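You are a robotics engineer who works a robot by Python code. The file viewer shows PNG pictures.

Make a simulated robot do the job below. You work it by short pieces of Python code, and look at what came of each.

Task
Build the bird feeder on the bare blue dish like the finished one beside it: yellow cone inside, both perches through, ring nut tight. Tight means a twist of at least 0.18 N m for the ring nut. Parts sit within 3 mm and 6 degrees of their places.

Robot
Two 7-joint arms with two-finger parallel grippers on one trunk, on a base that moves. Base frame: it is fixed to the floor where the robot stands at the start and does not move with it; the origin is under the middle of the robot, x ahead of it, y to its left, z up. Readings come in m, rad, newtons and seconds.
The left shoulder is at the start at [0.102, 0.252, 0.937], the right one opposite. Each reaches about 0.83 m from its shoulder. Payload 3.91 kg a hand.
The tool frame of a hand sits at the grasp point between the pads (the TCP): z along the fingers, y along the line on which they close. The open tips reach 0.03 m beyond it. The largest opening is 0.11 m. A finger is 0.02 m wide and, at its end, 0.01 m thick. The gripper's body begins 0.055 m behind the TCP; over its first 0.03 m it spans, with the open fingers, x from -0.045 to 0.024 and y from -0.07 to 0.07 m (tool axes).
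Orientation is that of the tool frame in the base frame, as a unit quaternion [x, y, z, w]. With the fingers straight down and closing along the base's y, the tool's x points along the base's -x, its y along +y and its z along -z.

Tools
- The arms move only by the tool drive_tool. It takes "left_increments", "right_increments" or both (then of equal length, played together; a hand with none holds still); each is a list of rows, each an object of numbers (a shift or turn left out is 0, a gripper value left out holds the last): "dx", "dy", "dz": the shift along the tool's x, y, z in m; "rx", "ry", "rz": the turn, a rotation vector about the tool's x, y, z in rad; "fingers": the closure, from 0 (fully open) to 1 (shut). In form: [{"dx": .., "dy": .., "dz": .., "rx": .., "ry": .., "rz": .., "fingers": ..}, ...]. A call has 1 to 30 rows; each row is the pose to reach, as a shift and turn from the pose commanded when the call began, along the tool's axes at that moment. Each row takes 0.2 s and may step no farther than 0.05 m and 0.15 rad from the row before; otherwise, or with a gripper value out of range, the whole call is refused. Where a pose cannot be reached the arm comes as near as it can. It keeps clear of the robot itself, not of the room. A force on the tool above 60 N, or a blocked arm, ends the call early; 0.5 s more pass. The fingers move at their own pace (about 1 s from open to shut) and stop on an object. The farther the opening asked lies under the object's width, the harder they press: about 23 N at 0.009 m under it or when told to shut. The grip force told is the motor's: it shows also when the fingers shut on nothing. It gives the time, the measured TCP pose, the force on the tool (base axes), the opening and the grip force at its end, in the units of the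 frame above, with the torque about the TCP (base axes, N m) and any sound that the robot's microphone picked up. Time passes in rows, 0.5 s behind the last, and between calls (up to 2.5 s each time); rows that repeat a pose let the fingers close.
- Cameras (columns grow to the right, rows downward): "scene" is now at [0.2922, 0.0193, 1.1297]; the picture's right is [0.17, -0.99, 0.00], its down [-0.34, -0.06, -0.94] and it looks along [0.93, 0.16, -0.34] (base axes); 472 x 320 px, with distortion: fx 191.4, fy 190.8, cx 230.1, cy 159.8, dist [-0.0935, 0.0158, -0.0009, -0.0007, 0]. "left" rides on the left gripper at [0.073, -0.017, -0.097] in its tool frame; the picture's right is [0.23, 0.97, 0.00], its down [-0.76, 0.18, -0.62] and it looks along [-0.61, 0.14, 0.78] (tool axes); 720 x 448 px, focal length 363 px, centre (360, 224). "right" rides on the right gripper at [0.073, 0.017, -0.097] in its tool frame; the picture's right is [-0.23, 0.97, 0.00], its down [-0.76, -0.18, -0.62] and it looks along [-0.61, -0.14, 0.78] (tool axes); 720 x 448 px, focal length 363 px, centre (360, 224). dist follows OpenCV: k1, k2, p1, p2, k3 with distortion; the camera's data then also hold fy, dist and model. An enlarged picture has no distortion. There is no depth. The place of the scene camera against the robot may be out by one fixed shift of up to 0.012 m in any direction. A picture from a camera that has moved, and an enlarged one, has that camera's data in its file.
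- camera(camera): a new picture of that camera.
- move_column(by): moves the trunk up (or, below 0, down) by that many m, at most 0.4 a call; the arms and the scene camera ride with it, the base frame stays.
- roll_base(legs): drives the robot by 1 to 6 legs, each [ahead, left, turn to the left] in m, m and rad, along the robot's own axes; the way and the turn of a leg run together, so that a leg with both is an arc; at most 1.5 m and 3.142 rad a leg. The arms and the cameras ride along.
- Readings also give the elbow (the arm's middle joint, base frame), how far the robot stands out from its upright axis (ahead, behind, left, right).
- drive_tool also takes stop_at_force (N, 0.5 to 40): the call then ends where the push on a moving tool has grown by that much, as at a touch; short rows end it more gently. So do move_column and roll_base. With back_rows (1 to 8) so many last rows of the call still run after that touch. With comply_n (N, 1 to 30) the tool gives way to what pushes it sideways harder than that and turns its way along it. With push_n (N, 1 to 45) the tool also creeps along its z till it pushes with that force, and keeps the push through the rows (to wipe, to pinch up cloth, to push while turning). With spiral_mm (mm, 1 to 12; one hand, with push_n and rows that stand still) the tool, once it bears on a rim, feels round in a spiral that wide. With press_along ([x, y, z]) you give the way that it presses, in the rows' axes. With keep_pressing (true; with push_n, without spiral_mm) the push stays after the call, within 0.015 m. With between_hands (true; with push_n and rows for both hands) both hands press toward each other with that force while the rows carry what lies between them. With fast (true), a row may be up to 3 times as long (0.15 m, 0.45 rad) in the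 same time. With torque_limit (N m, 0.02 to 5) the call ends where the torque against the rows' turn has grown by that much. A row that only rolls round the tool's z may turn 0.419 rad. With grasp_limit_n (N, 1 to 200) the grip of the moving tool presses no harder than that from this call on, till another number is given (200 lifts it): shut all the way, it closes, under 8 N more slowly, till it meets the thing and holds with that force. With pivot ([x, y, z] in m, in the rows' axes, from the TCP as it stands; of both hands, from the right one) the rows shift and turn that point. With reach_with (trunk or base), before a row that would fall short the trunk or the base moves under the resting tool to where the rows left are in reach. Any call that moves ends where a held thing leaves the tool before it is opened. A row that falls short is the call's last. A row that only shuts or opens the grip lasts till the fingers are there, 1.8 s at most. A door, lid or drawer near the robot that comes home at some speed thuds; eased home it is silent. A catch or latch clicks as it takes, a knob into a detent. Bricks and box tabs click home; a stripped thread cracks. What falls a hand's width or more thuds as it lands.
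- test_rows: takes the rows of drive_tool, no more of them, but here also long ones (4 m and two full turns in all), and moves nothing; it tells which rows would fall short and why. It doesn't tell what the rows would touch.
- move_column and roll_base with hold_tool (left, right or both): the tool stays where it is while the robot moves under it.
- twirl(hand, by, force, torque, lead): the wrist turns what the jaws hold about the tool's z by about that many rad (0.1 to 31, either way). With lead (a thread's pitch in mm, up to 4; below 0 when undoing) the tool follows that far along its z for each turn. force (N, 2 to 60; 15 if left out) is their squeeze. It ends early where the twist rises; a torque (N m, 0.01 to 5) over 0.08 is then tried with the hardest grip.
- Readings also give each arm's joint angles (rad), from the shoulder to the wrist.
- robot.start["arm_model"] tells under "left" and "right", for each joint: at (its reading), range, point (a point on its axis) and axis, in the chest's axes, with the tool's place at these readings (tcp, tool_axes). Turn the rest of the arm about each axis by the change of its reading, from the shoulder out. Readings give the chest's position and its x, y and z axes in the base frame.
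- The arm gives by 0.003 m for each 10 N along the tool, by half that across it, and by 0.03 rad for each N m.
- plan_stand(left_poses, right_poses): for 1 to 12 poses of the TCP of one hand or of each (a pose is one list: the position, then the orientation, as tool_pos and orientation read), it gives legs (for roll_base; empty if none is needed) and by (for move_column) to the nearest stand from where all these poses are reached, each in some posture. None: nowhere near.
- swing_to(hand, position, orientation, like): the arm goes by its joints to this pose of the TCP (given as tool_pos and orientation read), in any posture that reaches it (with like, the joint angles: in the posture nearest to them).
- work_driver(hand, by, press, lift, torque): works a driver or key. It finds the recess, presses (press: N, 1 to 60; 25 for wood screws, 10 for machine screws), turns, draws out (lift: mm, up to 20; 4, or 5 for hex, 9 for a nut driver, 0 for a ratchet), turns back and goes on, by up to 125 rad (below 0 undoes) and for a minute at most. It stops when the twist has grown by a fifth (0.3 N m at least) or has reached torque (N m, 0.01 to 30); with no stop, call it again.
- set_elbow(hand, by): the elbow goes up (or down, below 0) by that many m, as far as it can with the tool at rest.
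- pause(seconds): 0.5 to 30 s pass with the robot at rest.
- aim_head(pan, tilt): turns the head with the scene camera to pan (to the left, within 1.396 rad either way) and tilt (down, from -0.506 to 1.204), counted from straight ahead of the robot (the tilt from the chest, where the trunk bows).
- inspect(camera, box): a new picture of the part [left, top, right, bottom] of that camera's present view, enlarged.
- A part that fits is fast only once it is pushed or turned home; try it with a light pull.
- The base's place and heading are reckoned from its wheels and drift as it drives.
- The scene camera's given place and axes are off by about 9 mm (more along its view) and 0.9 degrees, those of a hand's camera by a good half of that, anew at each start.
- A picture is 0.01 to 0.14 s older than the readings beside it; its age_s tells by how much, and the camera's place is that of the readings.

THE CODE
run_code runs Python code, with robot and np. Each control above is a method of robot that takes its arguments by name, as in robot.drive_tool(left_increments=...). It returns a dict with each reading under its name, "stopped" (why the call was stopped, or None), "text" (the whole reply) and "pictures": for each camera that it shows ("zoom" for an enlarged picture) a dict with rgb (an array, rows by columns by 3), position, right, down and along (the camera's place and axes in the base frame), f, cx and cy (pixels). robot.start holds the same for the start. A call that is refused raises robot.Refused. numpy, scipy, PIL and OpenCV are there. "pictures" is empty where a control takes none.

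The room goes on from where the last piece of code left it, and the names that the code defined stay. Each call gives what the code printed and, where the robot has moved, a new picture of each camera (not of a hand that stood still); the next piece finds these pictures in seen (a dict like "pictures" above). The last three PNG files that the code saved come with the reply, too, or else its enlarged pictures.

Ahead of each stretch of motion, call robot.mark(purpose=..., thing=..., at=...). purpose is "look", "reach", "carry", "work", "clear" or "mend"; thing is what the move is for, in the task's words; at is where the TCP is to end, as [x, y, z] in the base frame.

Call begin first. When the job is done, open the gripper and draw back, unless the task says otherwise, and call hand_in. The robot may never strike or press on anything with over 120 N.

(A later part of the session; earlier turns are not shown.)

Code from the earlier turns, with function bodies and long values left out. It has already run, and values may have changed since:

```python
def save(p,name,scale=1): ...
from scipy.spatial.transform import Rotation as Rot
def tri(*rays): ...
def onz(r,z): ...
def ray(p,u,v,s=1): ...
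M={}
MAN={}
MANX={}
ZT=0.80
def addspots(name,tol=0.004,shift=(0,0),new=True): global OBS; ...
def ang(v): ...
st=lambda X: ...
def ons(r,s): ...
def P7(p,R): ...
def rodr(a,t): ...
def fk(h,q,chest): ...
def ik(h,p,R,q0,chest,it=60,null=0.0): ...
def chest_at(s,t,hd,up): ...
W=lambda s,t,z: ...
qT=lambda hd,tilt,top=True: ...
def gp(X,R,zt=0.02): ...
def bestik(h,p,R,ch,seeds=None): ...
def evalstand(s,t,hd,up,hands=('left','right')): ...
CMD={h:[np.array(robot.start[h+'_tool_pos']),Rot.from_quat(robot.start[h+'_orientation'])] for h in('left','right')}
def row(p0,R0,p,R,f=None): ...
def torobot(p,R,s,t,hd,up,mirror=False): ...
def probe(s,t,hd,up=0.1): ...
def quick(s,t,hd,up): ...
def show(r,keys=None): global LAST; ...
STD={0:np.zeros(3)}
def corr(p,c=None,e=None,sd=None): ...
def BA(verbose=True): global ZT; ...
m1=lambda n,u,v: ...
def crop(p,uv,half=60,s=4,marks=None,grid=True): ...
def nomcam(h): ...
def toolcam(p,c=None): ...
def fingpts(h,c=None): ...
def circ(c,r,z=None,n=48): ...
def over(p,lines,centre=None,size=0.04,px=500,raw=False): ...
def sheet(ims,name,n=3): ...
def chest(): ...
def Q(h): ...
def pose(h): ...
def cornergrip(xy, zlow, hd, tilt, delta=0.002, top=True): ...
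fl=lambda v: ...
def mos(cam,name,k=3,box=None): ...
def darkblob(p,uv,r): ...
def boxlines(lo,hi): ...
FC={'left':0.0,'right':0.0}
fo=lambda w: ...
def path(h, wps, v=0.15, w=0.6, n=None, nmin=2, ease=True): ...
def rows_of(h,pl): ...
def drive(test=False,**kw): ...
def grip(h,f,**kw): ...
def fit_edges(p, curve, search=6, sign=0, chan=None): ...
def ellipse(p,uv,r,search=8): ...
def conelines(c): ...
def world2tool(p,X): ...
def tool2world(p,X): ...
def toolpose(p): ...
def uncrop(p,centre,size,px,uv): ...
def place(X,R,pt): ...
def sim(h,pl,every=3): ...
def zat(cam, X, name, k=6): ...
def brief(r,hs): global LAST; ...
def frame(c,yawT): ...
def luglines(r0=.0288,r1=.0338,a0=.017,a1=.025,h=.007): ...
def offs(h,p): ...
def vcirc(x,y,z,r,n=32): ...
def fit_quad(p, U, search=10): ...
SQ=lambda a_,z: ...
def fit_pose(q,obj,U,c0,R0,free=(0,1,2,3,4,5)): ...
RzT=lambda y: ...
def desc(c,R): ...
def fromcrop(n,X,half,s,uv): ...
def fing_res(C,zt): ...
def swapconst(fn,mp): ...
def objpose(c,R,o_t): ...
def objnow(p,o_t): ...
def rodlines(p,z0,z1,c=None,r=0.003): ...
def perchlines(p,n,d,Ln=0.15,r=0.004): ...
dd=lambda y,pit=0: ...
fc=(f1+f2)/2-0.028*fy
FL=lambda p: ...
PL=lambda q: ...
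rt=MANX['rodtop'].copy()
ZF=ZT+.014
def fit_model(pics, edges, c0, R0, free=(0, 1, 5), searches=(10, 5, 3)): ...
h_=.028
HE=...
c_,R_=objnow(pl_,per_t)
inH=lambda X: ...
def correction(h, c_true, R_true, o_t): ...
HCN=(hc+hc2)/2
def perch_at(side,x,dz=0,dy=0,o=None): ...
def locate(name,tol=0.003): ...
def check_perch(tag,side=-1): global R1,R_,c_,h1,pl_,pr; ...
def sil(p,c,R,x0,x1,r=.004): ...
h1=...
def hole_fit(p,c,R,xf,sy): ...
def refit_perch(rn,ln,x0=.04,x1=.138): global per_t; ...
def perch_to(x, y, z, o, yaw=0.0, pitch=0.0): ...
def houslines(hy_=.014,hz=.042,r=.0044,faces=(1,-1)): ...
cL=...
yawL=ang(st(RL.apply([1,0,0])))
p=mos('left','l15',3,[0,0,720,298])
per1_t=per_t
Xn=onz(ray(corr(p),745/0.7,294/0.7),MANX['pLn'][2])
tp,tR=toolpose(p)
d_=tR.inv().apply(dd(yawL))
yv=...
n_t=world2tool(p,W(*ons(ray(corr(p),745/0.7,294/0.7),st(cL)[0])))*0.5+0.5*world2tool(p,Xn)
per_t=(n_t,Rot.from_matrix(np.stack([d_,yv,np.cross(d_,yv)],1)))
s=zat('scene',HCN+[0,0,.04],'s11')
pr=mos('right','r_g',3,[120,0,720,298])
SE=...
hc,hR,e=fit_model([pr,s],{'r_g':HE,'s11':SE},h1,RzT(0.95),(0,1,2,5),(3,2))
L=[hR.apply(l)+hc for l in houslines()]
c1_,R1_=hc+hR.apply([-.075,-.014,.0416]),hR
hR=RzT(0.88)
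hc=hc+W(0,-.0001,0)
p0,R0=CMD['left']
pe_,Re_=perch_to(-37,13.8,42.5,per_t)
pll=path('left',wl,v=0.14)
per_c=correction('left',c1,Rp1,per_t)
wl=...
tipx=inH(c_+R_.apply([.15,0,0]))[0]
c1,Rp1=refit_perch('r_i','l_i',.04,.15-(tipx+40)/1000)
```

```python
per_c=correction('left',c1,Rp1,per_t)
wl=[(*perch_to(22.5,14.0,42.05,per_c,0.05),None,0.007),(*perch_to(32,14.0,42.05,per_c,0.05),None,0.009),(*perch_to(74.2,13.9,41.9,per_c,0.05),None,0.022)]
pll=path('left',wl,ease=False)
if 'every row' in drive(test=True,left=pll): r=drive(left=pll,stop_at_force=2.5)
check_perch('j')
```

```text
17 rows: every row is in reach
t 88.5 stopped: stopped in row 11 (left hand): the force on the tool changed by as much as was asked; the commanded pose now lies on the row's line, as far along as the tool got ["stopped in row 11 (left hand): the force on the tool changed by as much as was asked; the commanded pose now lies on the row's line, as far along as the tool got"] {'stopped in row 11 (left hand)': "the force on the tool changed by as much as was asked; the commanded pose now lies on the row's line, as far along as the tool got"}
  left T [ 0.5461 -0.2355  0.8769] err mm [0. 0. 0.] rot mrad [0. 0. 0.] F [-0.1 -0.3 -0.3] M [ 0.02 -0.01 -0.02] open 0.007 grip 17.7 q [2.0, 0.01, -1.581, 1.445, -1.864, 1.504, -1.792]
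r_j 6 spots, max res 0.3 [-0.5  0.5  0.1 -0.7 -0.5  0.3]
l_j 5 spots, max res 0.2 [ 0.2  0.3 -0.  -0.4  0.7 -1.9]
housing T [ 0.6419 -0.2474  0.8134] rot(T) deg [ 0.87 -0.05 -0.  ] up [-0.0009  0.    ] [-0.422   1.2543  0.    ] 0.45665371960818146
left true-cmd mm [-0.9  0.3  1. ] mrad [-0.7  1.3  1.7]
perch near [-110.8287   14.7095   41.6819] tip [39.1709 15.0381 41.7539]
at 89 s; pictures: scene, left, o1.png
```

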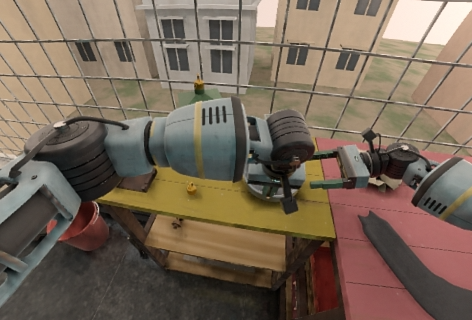

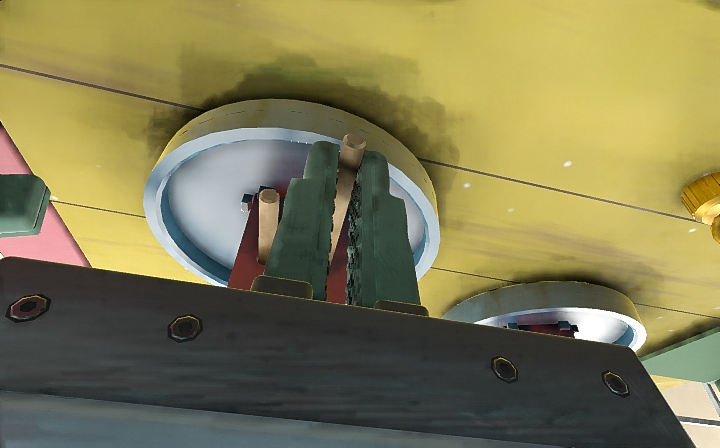

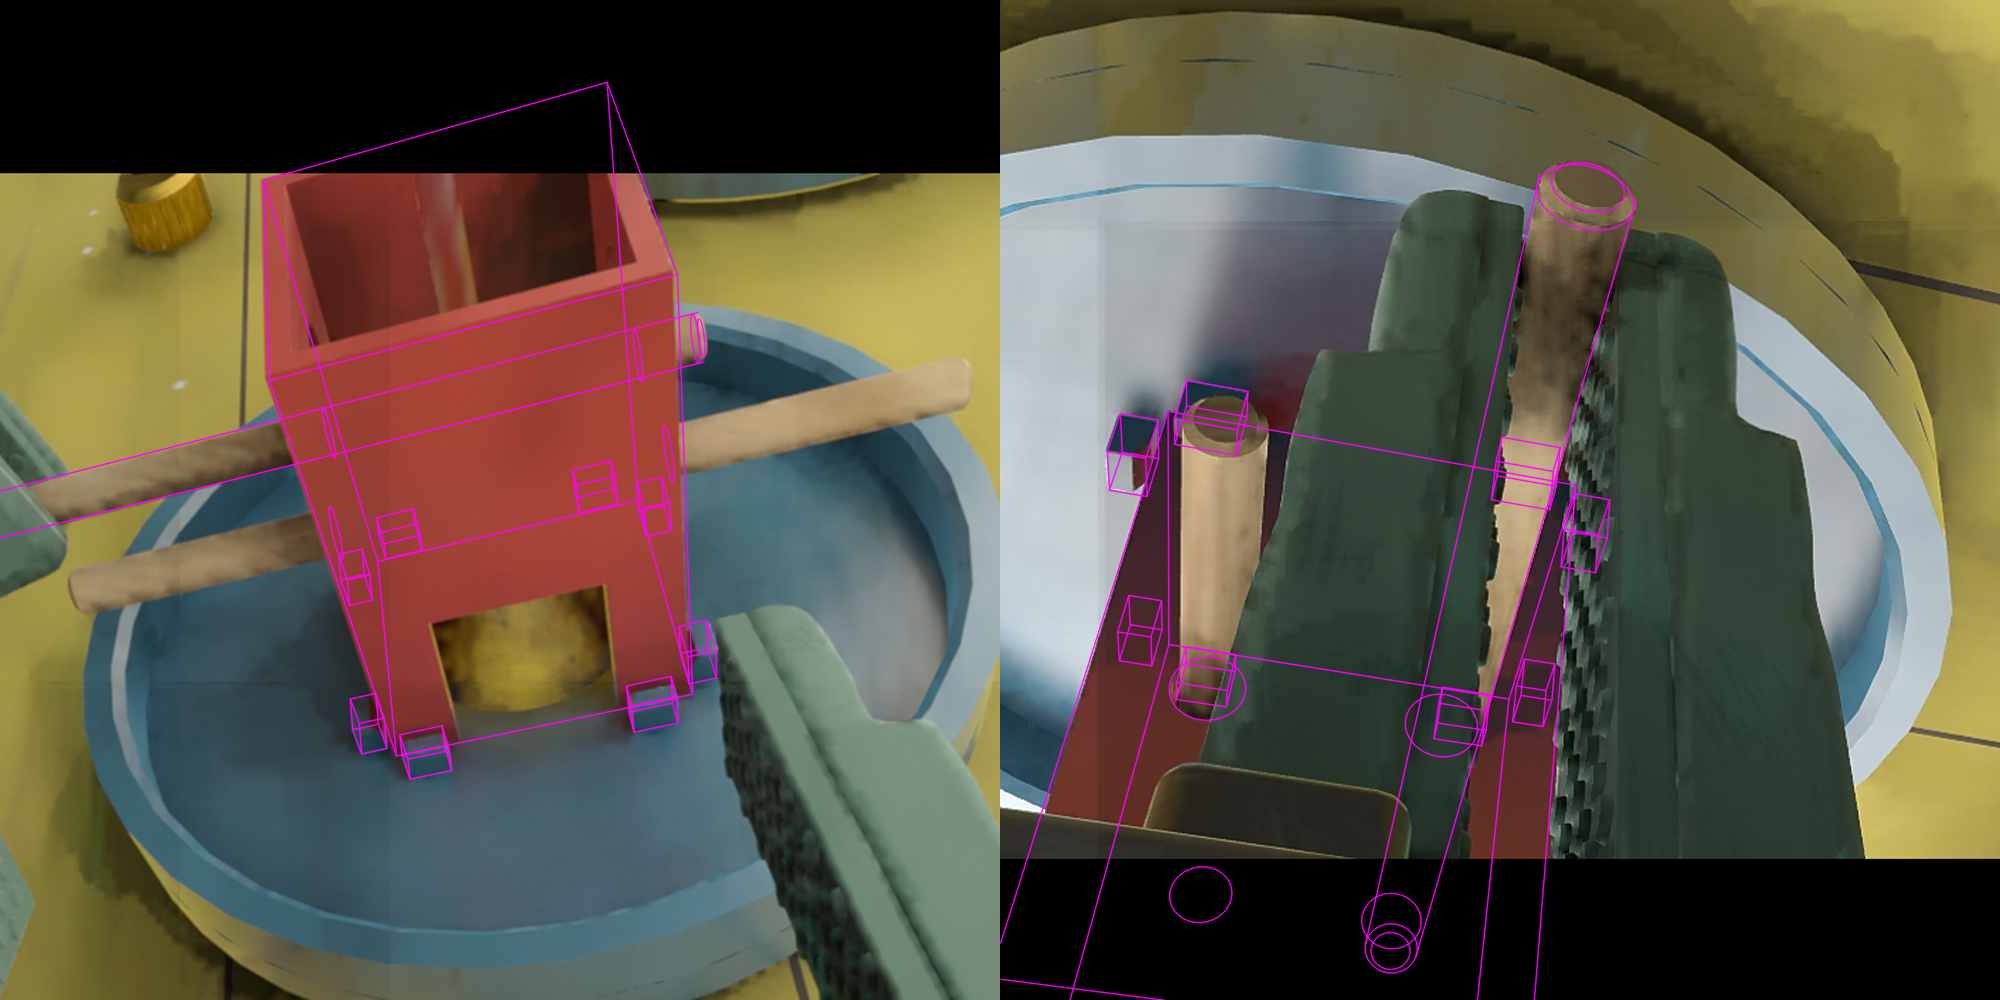

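```python
c1,Rp1=refit_perch('r_j','l_j',.036,.072)
CMD['left']=list(toolpose(M['l_j']))
wl=[(*perch_to(41,13.9,42.5,per_t,0.0),None,0.005),(*perch_to(74.0,13.7,42.5,per_t,0.0),None,0.015)]
r=drive(left=path('left',wl,ease=False),stop_at_force=3)
check_perch('k')
```

```text
fit near [-110.8287   14.7095   41.2904] tip [39.1703 15.0381 41.7369] 0.28
t 91.7 stopped: None [] {}
  left T [ 0.5798 -0.2363  0.8778] err mm [-0.3 -0.7 -0.9] rot mrad [-4. -0.  4.] F [0.4 1.1 0.5] M [-0.01 -0.01 -0.05] open 0.007 grip 18.1 q [2.0, -0.031, -1.573, 1.283, -1.854, 1.471, -1.909]
r_k 2 spots, max res 0.1 [-0.4  0.5  0.2 -0.5 -0.6  0.3]
l_k 4 spots, max res 0.1 [-0.1 -0.2 -0.2  0.1  0.  -0. ]
housing T [ 0.6423 -0.2495  0.8134] rot(T) deg [0.83 0.08 0.  ] up [ 0.0015 -0.    ] [-0.0681 -0.7946  0.    ] 0.25102894714022467
left true-cmd mm [-0.  -0.4 -0.2] mrad [-6.  -0.2  2.2]
perch near [-76.0476  13.0932  42.2858] tip [73.9521 13.4183 42.2988]
at 92 s; pictures: scene, left, o1.png
```

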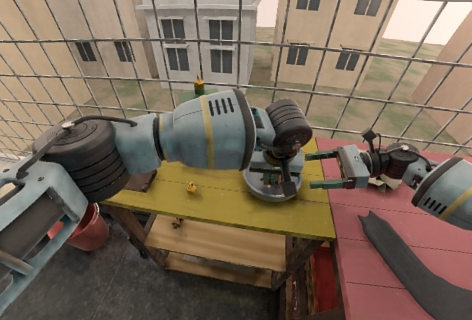

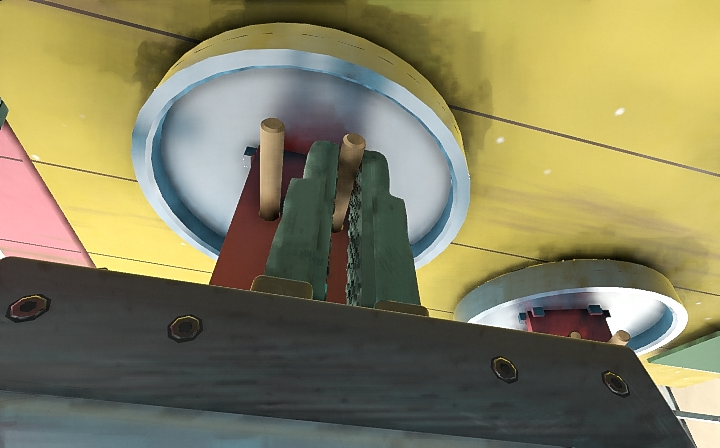

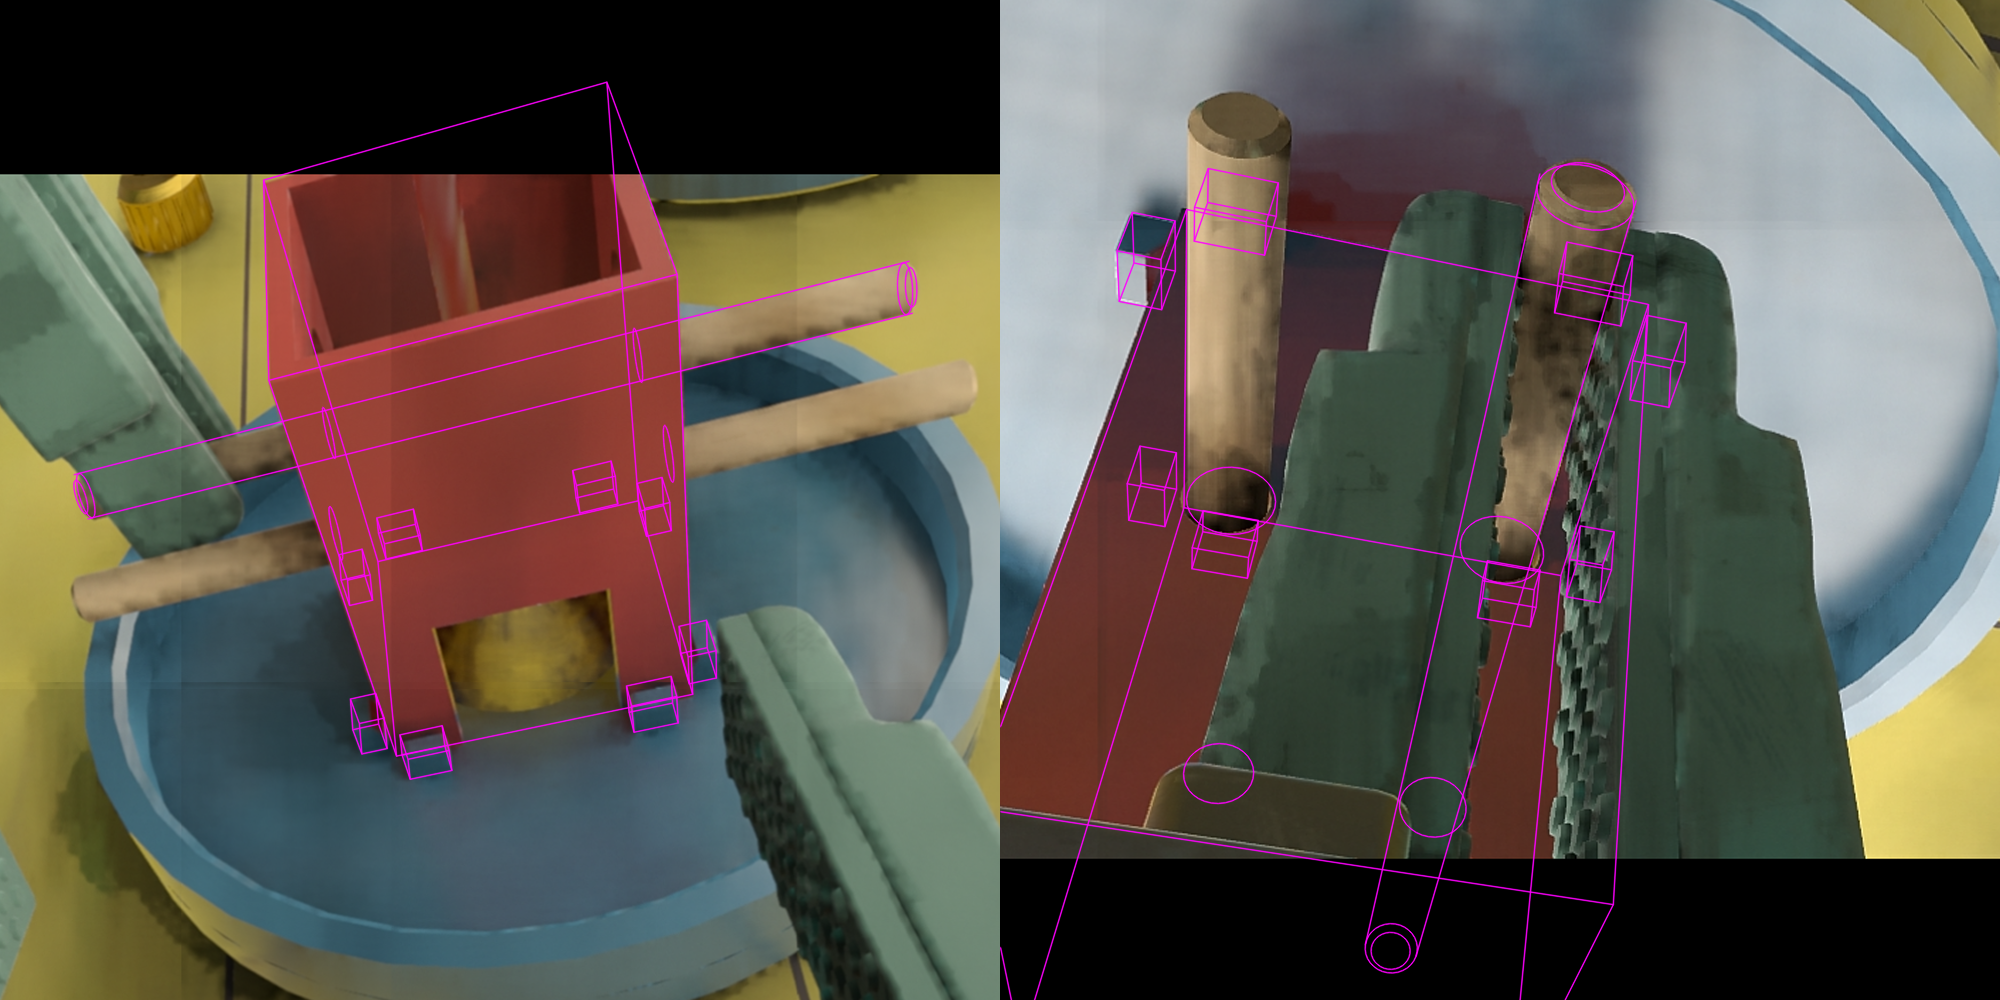

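```python
Tc=[MANX['t%d'%i] for i in(1,2,3,4)]; TC=np.mean(Tc,0); ty=np.mean([(ang(st(Tc[i]-Tc[i-1])))%90 for i in range(4)]); print('tube',st(TC),TC[2]-ZT,ty,[np.linalg.norm(Tc[i]-Tc[i-1]).round(4) for i in range(4)])
print('rail',st(tri(ray(corr(M['r2']),470*3,130*3),ray(corr(M['r1']),255/.7,728/.7))[0]))
RC=[tri(ray(corr(M['l1']),*u),ray(corr(M['s1']),*v))[0] for u,v in(((1385,604),(247,436)),((1111,517),(414,457)),((1060,748),(487,347)),((1310,818),(334,331)))]
ry=np.mean([((ang(st(RC[i]-RC[i-1])))+45)%90-45 for i in range(4)]); RT=MANX['rooftop']; print('roof',st(RT),RT[2]-ZT,st(np.mean(RC,0)),ry,[np.linalg.norm(RC[i]-RC[i-1]).round(4) for i in range(4)])
def segd(P,a_,b_):
    t=np.clip((P-a_)@(b_-a_)/((b_-a_)@(b_-a_)),0,1); return np.linalg.norm(P-a_-t*(b_-a_))
for name,dv in(('here',np.zeros(3)),('nearer',W(.0527,.024,0))):
    ch=chest(); ch=(ch[0]+dv,ch[1]); print(name)
    for h,k,(x,R) in [('right','tube%d'%t,gp(TC-[0,0,.015],qT(13.2,t))) for t in(15,20,25,30)]+[('right','tube_top',gp(W(.641,-.249,1.135),qT(1,20))),('right','tube_top91',gp(W(.641,-.249,1.135),qT(91,20))),('right','tube_bot91',gp(W(.641,-.249,.97),qT(91,20))),
        ('left','roof0',gp(RT-[0,0,.007],qT(0,25))),('left','roof10',gp(RT-[0,0,.007],qT(15,15))),('left','rooftop',gp(W(.641,-.249,1.09),qT(-75,15))),('left','nut',gp(W(.556,-.03,.81),qT(-90,0))),('left','nuttop',gp(W(.641,-.249,1.06),qT(-90,0))),('right','nut',gp(W(.556,-.03,.81),qT(90,0))),('right','nuttop',gp(W(.641,-.249,1.06),qT(90,0)))]:
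        q,e,m=ik(h,x,R,[2.2,0.6,-1.4,1.6,-1.6,1.2,0],ch,null=0.3); pts=fk(h,q,ch)[2]
        print(f' {h} {k:10s} e={e:.4f} m={m:.2f}',q.round(2),'elbow',st(pts[3]).round(2),'rod-forearm',segd(rt,pts[3],pts[5]).round(3),'fin-forearm',min(segd(P_,pts[3],pts[5]) for P_ in(MANX['froofc'],fc*[1,1,0]+[0,0,1.06])).round(3))
```

```text
tube [ 0.8235 -0.2417  0.8973] 0.09799463675923781 13.001451369295156 [np.float64(0.0556), np.float64(0.0555), np.float64(0.0555), np.float64(0.0555)]
rail [ 0.9067 -0.366   0.8251]
roof [0.7342 0.1905 0.8475] 0.04811680668052476 [0.7343 0.1908 0.8112] -0.1109592428252899 [np.float64(0.1242), np.float64(0.1224), np.float64(0.126), np.float64(0.1242)]
here
 right tube15     e=0.0416 m=0.00 [ 2.05 -0.18 -1.56  0.03 -1.61  1.28  0.1 ] elbow [ 0.43 -0.34  1.09] rod-forearm 0.058 fin-forearm 0.248
 right tube20     e=0.0260 m=0.04 [ 2.04 -0.16 -1.58  0.07 -1.62  1.19  0.13] elbow [ 0.44 -0.34  1.09] rod-forearm 0.056 fin-forearm 0.246
 right tube25     e=0.0009 m=0.15 [ 2.03 -0.11 -1.51  0.19 -1.73  1.1   0.2 ] elbow [ 0.44 -0.36  1.09] rod-forearm 0.058 fin-forearm 0.244
 right tube30     e=0.0000 m=0.50 [ 2.02  0.1  -1.54  0.62 -1.86  1.05  0.47] elbow [ 0.46 -0.42  1.08] rod-forearm 0.063 fin-forearm 0.248
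 right tube_top   e=0.0000 m=0.37 [ 2.57  0.34 -1.6   1.32 -1.47  1.64  1.07] elbow [ 0.42 -0.51  1.25] rod-forearm 0.302 fin-forearm 0.398
 right tube_top91 e=0.0000 m=0.37 [ 2.48  0.37 -1.54  1.06 -1.09  1.63 -0.7 ] elbow [ 0.43 -0.52  1.23] rod-forearm 0.299 fin-forearm 0.42
 right tube_bot91 e=0.0000 m=0.60 [ 2.17  0.49 -1.51  1.34 -1.32  1.4  -0.63] elbow [ 0.44 -0.55  1.13] rod-forearm 0.149 fin-forearm 0.337
 left roof0      e=0.0000 m=0.88 [ 1.95  0.58 -1.53  0.92 -1.75  1.05  0.26] elbow [0.34 0.23 1.06] rod-forearm 0.44 fin-forearm 0.184
 left roof10     e=0.0000 m=0.53 [ 1.99  0.38 -1.56  0.57 -1.69  1.24  0.36] elbow [0.37 0.17 1.07] rod-forearm 0.425 fin-forearm 0.174
 left rooftop    e=0.0000 m=0.13 [ 2.43 -0.27 -1.54  0.46 -1.21  1.63 -0.64] elbow [ 0.37 -0.04  1.21] rod-forearm 0.26 fin-forearm 0.31
 left nut        e=0.0000 m=0.63 [ 2.03  0.47 -1.73  1.55 -1.62  1.38 -0.6 ] elbow [0.36 0.2  1.08] rod-forearm 0.236 fin-forearm 0.118
 left nuttop     e=0.0350 m=0.00 [ 2.4  -0.4  -1.63  0.06 -1.33  1.82 -1.07] elbow [ 0.36 -0.08  1.19] rod-forearm 0.254 fin-forearm 0.278
 right nut        e=0.0000 m=0.12 [ 1.96 -0.28 -1.66  0.79 -1.62  1.44 -0.37] elbow [ 0.42 -0.3   1.06] rod-forearm 0.175 fin-forearm 0.118
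 right nuttop     e=0.0000 m=0.34 [ 2.5   0.24 -1.78  1.07 -1.17  1.67 -0.65] elbow [ 0.43 -0.47  1.23] rod-forearm 0.231 fin-forearm 0.328
nearer
 right tube15     e=0.0000 m=0.56 [ 2.06  0.16 -1.59  0.72 -1.69  1.3   0.46] elbow [ 0.51 -0.42  1.09] rod-forearm 0.091 fin-forearm 0.239
 right tube20     e=0.0000 m=0.65 [ 2.05  0.25 -1.58  0.9  -1.77  1.24  0.57] elbow [ 0.51 -0.45  1.09] rod-forearm 0.089 fin-forearm 0.241
 right tube25     e=0.0000 m=0.71 [ 2.04  0.31 -1.58  1.03 -1.86  1.17  0.67] elbow [ 0.51 -0.47  1.09] rod-forearm 0.084 fin-forearm 0.244
 right tube30     e=0.0000 m=0.76 [ 2.03  0.36 -1.59  1.14 -1.96  1.11  0.76] elbow [ 0.51 -0.49  1.08] rod-forearm 0.075 fin-forearm 0.248
 right tube_top   e=0.0000 m=0.34 [ 2.6   0.47 -1.57  1.6  -1.44  1.67  1.22] elbow [ 0.46 -0.53  1.25] rod-forearm 0.301 fin-forearm 0.398
 right tube_top91 e=0.0000 m=0.39 [ 2.48  0.55 -1.48  1.39 -1.09  1.62 -0.53] elbow [ 0.47 -0.55  1.22] rod-forearm 0.3 fin-forearm 0.42
 right tube_bot91 e=0.0000 m=0.62 [ 2.17  0.65 -1.49  1.63 -1.34  1.38 -0.49] elbow [ 0.48 -0.58  1.13] rod-forearm 0.149 fin-forearm 0.337
 left roof0      e=0.0000 m=0.93 [ 1.95  0.75 -1.56  1.31 -1.86  1.08  0.52] elbow [0.36 0.3  1.07] rod-forearm 0.44 fin-forearm 0.184
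 left roof10     e=0.0000 m=0.75 [ 2.    0.61 -1.61  1.11 -1.76  1.26  0.69] elbow [0.39 0.26 1.08] rod-forearm 0.427 fin-forearm 0.174
 left rooftop    e=0.0001 m=0.28 [ 2.44 -0.12 -1.51  0.91 -1.21  1.55 -0.34] elbow [0.43 0.03 1.22] rod-forearm 0.262 fin-forearm 0.294
 left nut        e=0.0000 m=0.63 [ 2.04  0.5  -1.75  1.76 -1.66  1.38 -0.41] elbow [0.41 0.23 1.08] rod-forearm 0.236 fin-forearm 0.118
 left nuttop     e=0.0000 m=0.04 [ 2.46 -0.36 -1.68  0.57 -1.18  1.73 -0.74] elbow [ 0.42 -0.05  1.21] rod-forearm 0.229 fin-forearm 0.306
 right nut        e=0.0000 m=0.28 [ 1.99 -0.12 -1.71  1.21 -1.61  1.42 -0.11] elbow [ 0.49 -0.33  1.07] rod-forearm 0.13 fin-forearm 0.118
 right nuttop     e=0.0000 m=0.35 [ 2.53  0.41 -1.74  1.41 -1.18  1.65 -0.48] elbow [ 0.48 -0.51  1.23] rod-forearm 0.232 fin-forearm 0.328
at 92 s; pictures: none, as the robot has not moved
```

```python
p0,R0=CMD['left']; Rr=qT(0,20)
wl=[(p0+W(-.014,0,.024),R0,None,0.06),(W(.53,-.17,.925),qT(25,8,False),fo(.02)),(W(.53,.03,.93),qT(-85,3),fo(.03)),(W(.585,.155,.93),qT(-35,13),fo(.04)),(W(.665,.167,.925),Rr,fo(.042))]
pll=path('left',wl,v=0.17,w=0.66)
wr=[(W(.65,-.395,.95),qT(70,55)),(W(.70,-.39,1.0),qT(40,35),fo(.076))]
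plr=path('right',wr,v=0.1,w=0.45); print(len(pll),len(plr)); sim('left',pll)
if len(pll)<=30 and 'every row' in drive(test=True,left=pll,right=plr):
    robot.mark(purpose='clear',thing='second perch',at=fl(wl[0][0]))
    grip('left',fo(.016)); pll=path('left',wl,v=0.17,w=0.66)
    plr=[(*CMD['right'],FC['right'])]*6+plr
    robot.mark(purpose='reach',thing='green roof',at=fl(wl[-1][0]))
    r=drive(left=pll,right=plr)
    if not r['stopped']:
        robot.mark(purpose='reach',thing='clear tube',at=fl(W(.753,-.366,1.0)))
        b0=np.array(r['robot x, y, heading']); r=robot.roll_base(legs=[[0.055,0.018,0]]); show(r)
```

```text
29 15
  0 [ 0.579 -0.236  0.882] wrist [ 0.54 -0.24  1.07] elbow [0.4  0.04 1.08] 0.0 0.37
  3 [ 0.56  -0.232  0.908] wrist [ 0.52 -0.23  1.09] elbow [0.4  0.05 1.09] 0.0 0.4
  6 [ 0.53  -0.164  0.925] wrist [ 0.51 -0.17  1.11] elbow [0.39 0.11 1.09] 0.0 0.34
  9 [ 0.53  -0.101  0.928] wrist [ 0.52 -0.11  1.12] elbow [0.38 0.17 1.09] 0.0 0.32
  12 [ 0.53  -0.037  0.929] wrist [ 0.52 -0.04  1.12] elbow [0.35 0.22 1.08] 0.0 0.31
  15 [0.53  0.025 0.93 ] wrist [0.53 0.03 1.12] elbow [0.32 0.26 1.08] 0.0 0.33
  18 [0.542 0.09  0.93 ] wrist [0.53 0.11 1.12] elbow [0.29 0.29 1.07] 0.0 0.4
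  21 [0.572 0.145 0.93 ] wrist [0.54 0.17 1.12] elbow [0.27 0.31 1.07] 0.0 0.48
  24 [0.61  0.162 0.929] wrist [0.56 0.18 1.11] elbow [0.28 0.3  1.07] 0.0 0.56
  27 [0.66  0.167 0.925] wrist [0.6  0.17 1.1 ] elbow [0.31 0.27 1.07] 0.0 0.62
  28 [0.665 0.167 0.925] wrist [0.6  0.17 1.1 ] elbow [0.31 0.27 1.07] 0.0001 0.62
29 rows: every row is in reach
t 92.3 stopped: None [] {'left_mean force': [0.19, -0.06, -0.24], 'right_mean force': [-0.26, 0.26, -0.02]}
  left T [ 0.5795 -0.2359  0.878 ] err mm [-0.5 -0.2 -0.7] rot mrad [-4. -0.  2.] F [ 0.3  0.8 -0.7] M [-0.   -0.01  0.01] open 0.0161 grip 0.1 q [2.002, -0.03, -1.573, 1.285, -1.854, 1.471, -1.909]
t 98.5 stopped: None [] {}
  left T [0.6653 0.1659 0.9219] err mm [ 0.3 -1.1 -3.1] rot mrad [-1.  3. -2.] F [ 0.7  0.5 -0.1] M [-0.02  0.02  0.  ] open 0.0431 grip 0.0 q [1.916, 0.717, -1.283, 1.295, -1.888, 1.386, 0.438]
  right T [ 0.7014 -0.3894  0.9995] err mm [ 1.4  0.6 -0.5] rot mrad [-4.  9.  2.] F [ 0.1  0.3 -0.4] M [-0.01  0.    0.02] open 0.076 grip 0.0 q [2.283, 0.855, -1.702, 1.566, -1.518, 0.991, 0.138]
time_s: 100.0
left_tool_pos: [0.5918, 0.4442, 0.9225]
left_orientation: [0.967, 0.186, 0.169, -0.033]
left_wrist_force: [0.1, -1.0, 0.6]
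left_wrist_torque: [0.02, -0.01, -0.01]
left_opening: 0.0431
left_grip_force: 0.0
left_joint angles: [1.916, 0.717, -1.283, 1.297, -1.888, 1.386, 0.436]
left_elbow: [0.2277, 0.4073, 1.0644]
right_tool_pos: [0.8354, -0.0578, 0.9992]
right_orientation: [0.818, 0.492, 0.253, -0.154]
right_wrist_force: [1.1, 0.8, 0.0]
right_wrist_torque: [-0.01, 0.02, 0.02]
right_opening: 0.076
right_grip_force: 0.1
right_joint angles: [2.283, 0.855, -1.702, 1.566, -1.518, 0.991, 0.138]
right_elbow: [0.6456, -0.4274, 1.146]
trunk travel left (down, up): [-0.367, 0.147]
robot x, y, heading: [0.1429, -0.151, 0.497]
stands out: [0.734, 0.302, 0.523, 0.555]
chest position: [0.1914, -0.1249, 1.1129]
chest axes: [[0.7648, 0.415, -0.4929], [-0.4768, 0.879, 0.0002], [0.4333, 0.2349, 0.8701]]
head pan, tilt: [0.051, 0.798]
at 100 s; pictures: scene, right, left
```

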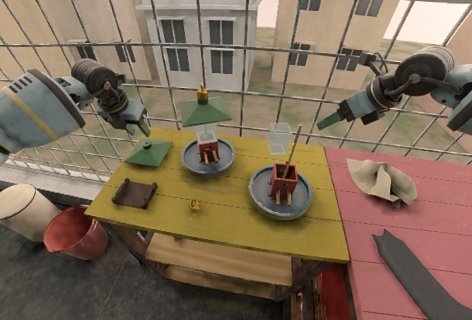

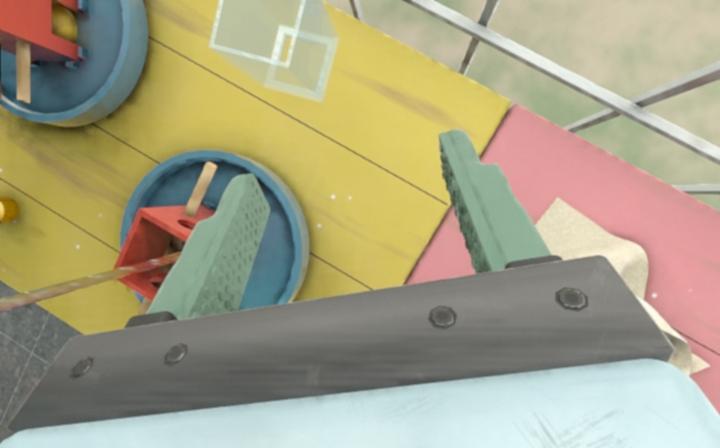

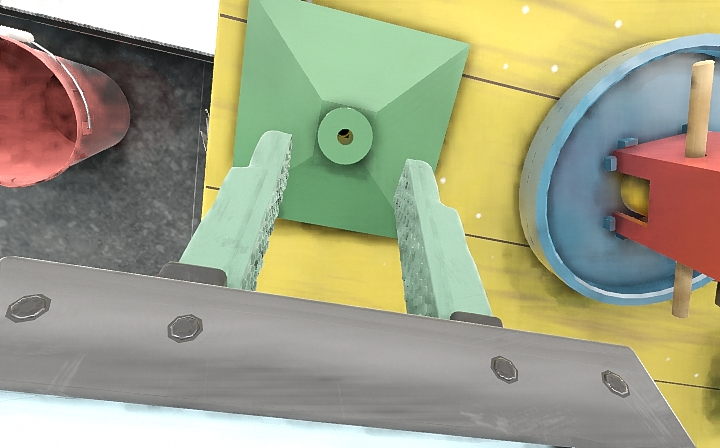

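```python
CUR=2; STD[1]=np.zeros(3); SCENEPOSE='s20'
for h in CMD: CMD[h][0]=CMD[h][0]+[0.0391,0.0393,0]
s=mos('scene','s20',5,[80,75,350,262]); pl_=mos('left','l20',3,[180,0,720,298]); pr=mos('right','r20',3,[0,0,480,298])
for n in('s20','l20','r20'): addspots(n,shift=None,tol=0.003)
uvr,ax=ellipse(pl_,np.array([345.5-180,136.5])*3,24); print(uvr,ax,ellipse(pl_,uvr,82,8))
MAN['rooftop'].append(('l20',uvr))
BA(False); rt=MANX['rodtop'].copy(); ZF=ZT+.014; print(st(rt))
offs('left',pl_); offs('right',pr)
Tc=[MANX['t%d'%i] for i in(1,2,3,4)]; TC=np.mean(Tc,0); ty=np.mean([(ang(st(Tc[i]-Tc[i-1])))%90 for i in range(4)]); print('tube',st(TC),ty)
def tubelines(): return boxlines([-.028,-.028,.008],[.028,.028,.098])+boxlines([-.0235,-.0235,0],[.0235,.0235,.008])
LT=frame([TC[0],TC[1],ZT],ty)(tubelines())
s2=zat('scene',[rt[0],rt[1],.87],'s21')
hc,hR,e=fit_model([s2],{'s21':SE[:-1]},np.array([rt[0],rt[1],ZF])+W(.0009,-.0003,0),RzT(0.85),(0,1,5),(3,2)); print(desc(hc,hR),st(hc-[rt[0],rt[1],ZF])*1000,e)
def asm(p): return [hR.apply(l)+hc for l in houslines()[:6]]+rodlines(p,.9,rt[2])+sum([perchlines(p,hc+hR.apply([-.075,sy*.014,.0416]),hR.apply([1,0,0])) for sy in(1,-1)],[])
sheet([over(s2,asm(s2),hc+[0,0,.04],0.08,700),over(pr,asm(pr),hc+[0,0,.04],0.09,700),over(pr,LT,None,0.07,700),over(M['r2'],LT,TC-[0,0,.09],0.05,700),over(M['a2'],LT,TC-[0,0,.09],0.05,700),over(M['r6'],LT,TC-[0,0,.09],0.05,700)],'o1.png',3)
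```

```text
s20 spots 28 matched 28 shift [1.4 0.7]
l20 spots 6 matched 5 shift [1.6 0.8]
r20 spots 6 matched 5 shift [0.2 0.3]
[497.7968 411.2281] (48.72625732421875, 49.433074951171875) (array([497.0453, 408.0801]), (164.26089477539062, 171.30885314941406))
scene [-1.3 -3.1  5.9  5.4  3.3 -4.9] sd [0.5 0.5 0.7 0.9 1.  1. ]
left [ 6.3  0.3  2.3 -6.  -6.8  3.7] sd [0.2 0.2 0.4 0.6 0.6 0.7]
right [ 5.7 -0.5 -6.8 -3.7 -4.2  0.8] sd [0.2 0.2 0.5 0.8 0.7 0.8]
ZT 0.7993 sd 0.0003 LM sd 0.0005 stands {0: array([-0.0044,  0.0044,  0.0052]), 1: array([-0.0015, -0.0005,  0.0001])}
[ 0.6398 -0.249   1.0365]
left true-cmd mm [-1.3  1.9 -2.6] mrad [ 0.1  1.2 -1.9]
right true-cmd mm [-0.2  2.6 -0.4] mrad [-3.   6.3  2.1]
tube [ 0.8219 -0.2415  0.8973] 13.015916718060053
T [ 0.6405 -0.2491  0.8133] rot(T) deg [0.92 0.   0.  ] up [0. 0.] [ 0.7021 -0.1462  0.    ] 0.005077752532449293
at 100 s; pictures: none, as the robot has not moved
```

View /workdir/runs/start0/o1.png

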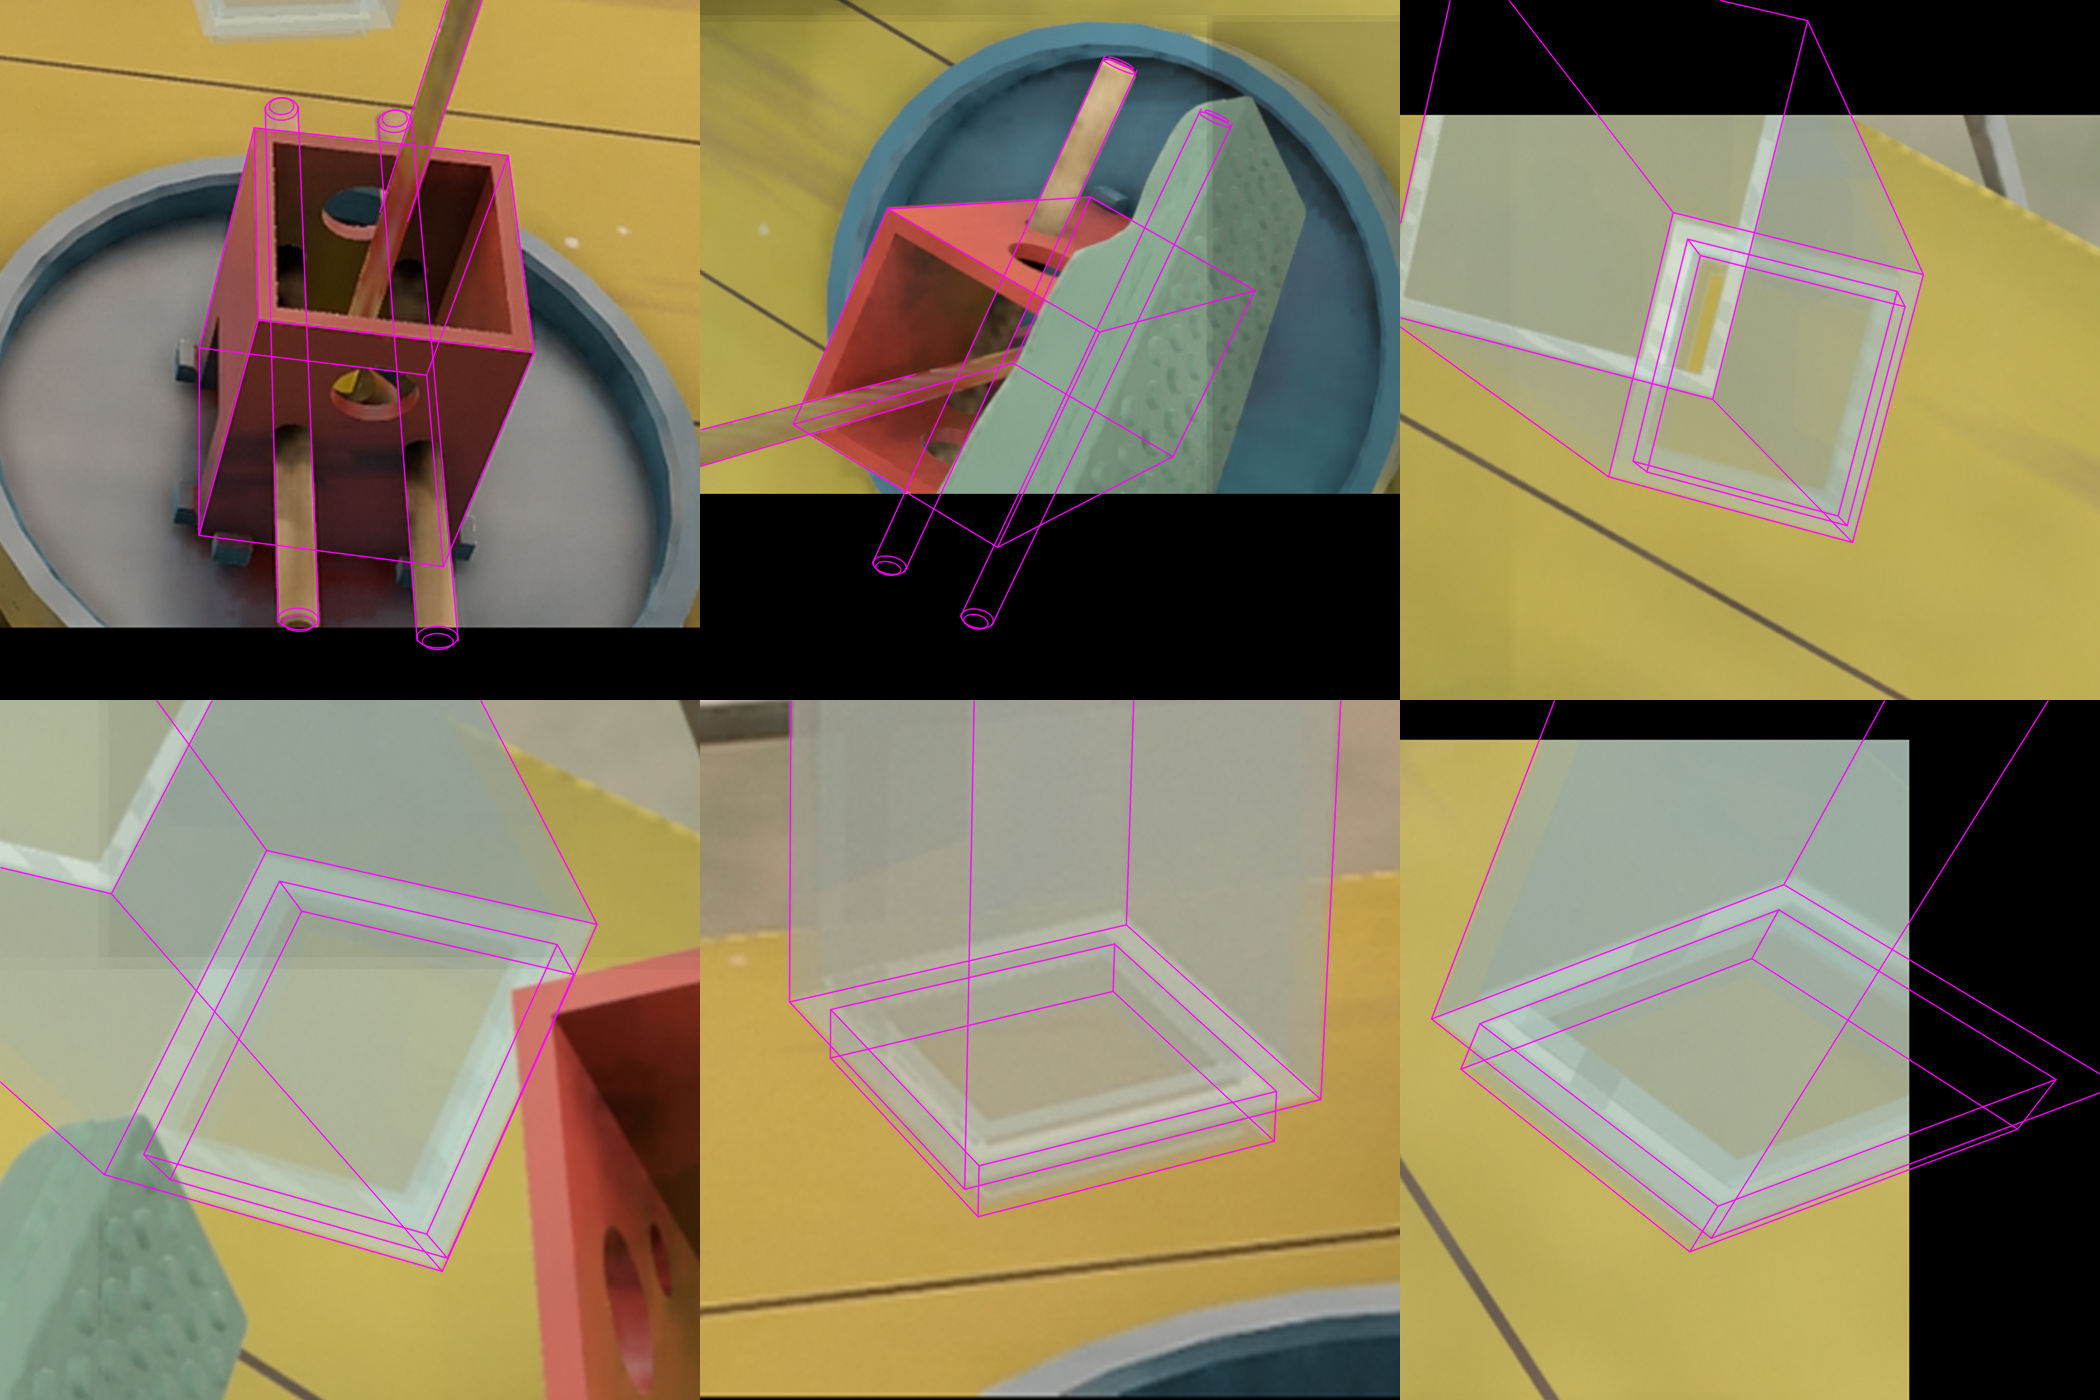

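```python
Rt_=qT(13.0,20); pgt=TC-[0,0,.013]-Rt_.apply([0,0,.02])+W(0,-.002,0)
wr=[(W(.79,-.29,.985),qT(20,24)),(pgt+[0,0,.045],Rt_,None,0.09),(pgt,Rt_,None,0.06)]
plr=path('right',wr,v=0.12,w=0.5)
q=Q('right')
for x in plr:
    q,e,m=ik('right',x[0],x[1],q,chest()); pts=fk('right',q,chest())[2]
print('elbow',st(pts[3]),'wrist',st(pts[5]),'rod-forearm',segd(rt,pts[3],pts[5]))
RT=MANX['rooftop']; Rr=qT(0,12); pgr=RT-[0,0,.0113]-Rr.apply([0,0,.03])+W(.001,-.0016,.0018)
pll=path('left',[(pgr+[0,0,.022],Rr,None,0.05),(pgr,Rr,None,0.035)])
drive(test=True,left=pll,right=plr)
x,R_,pts,_=fk('right',Q('right'),chest())
s3=mos('scene','s22',3,[310,20,472,150])
def tubeL(p,a_,b_,r):
    v=np.cross(b_-a_,a_-corr(p)['position']); v/=np.linalg.norm(v); return [np.array([a_,b_])+sg*r*v for sg in(1,0,-1)]
save(over(s3,tubeL(s3,pts[3],pts[5],.05),pts[5],0.25,900),'o2.png')
```

```text
elbow [ 0.51   -0.448   1.1178] wrist [ 0.7519 -0.2597  1.0817] rod-forearm 0.09463039510771695
14 rows: every row is in reach
at 100 s; pictures: scene, o2.png
```

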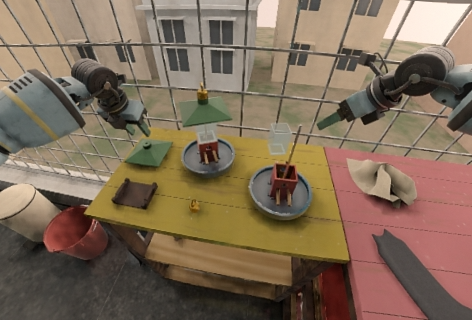

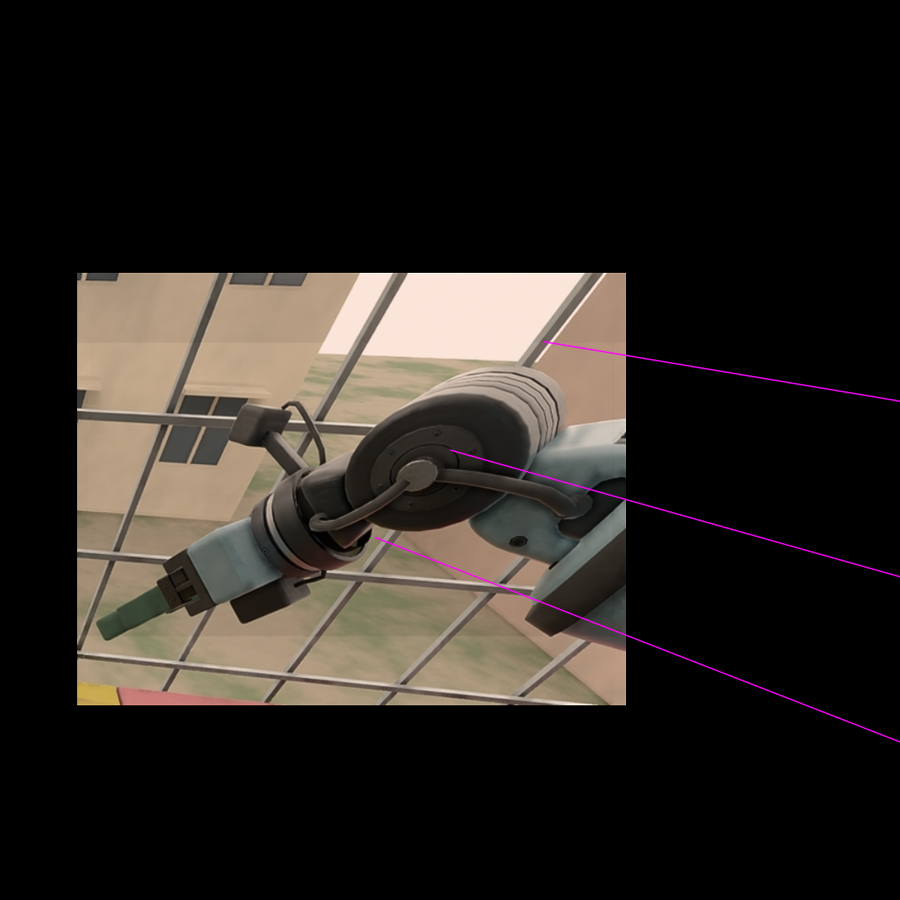

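```python
robot.mark(purpose='reach',thing='clear tube',at=fl(pgt))
r=drive(left=pll,right=plr)
if not r['stopped'] and np.linalg.norm(r['right_wrist_force'])<3: grip('right',1.0,grasp_limit_n=16)
```

```text
t 103.2 stopped: None [] {}
  left T [0.7299 0.1914 0.8642] err mm [ 2.5  2.2 -2.8] rot mrad [-6.  0. -2.] F [ 0.3  0.1 -0.3] M [ 0.   -0.02  0.02] open 0.0431 grip 0.0 q [1.873, 0.588, -1.312, 1.038, -1.854, 1.398, 0.314]
  right T [ 0.8159 -0.2418  0.9024] err mm [ 0.7  3.3 -0.7] rot mrad [-5.  5.  3.] F [-0.5  0.3 -0.3] M [ 0.   -0.04 -0.02] open 0.076 grip 0.0 q [2.142, 0.225, -1.789, 0.881, -1.585, 1.154, 0.572]
t 104.5 stopped: None [] {'left_mean force': [0.06, -0.08, -0.07], 'right_mean force': [-0.09, -0.19, 0.2]}
  right T [ 0.8161 -0.2419  0.9024] err mm [ 0.9  3.1 -0.7] rot mrad [-5.  5.  3.] F [ 0.2 -0.2  0.4] M [0.05 0.01 0.  ] open 0.0557 grip 13.3 q [2.14, 0.227, -1.789, 0.881, -1.585, 1.154, 0.572]
at 105 s; pictures: scene, right, left
```

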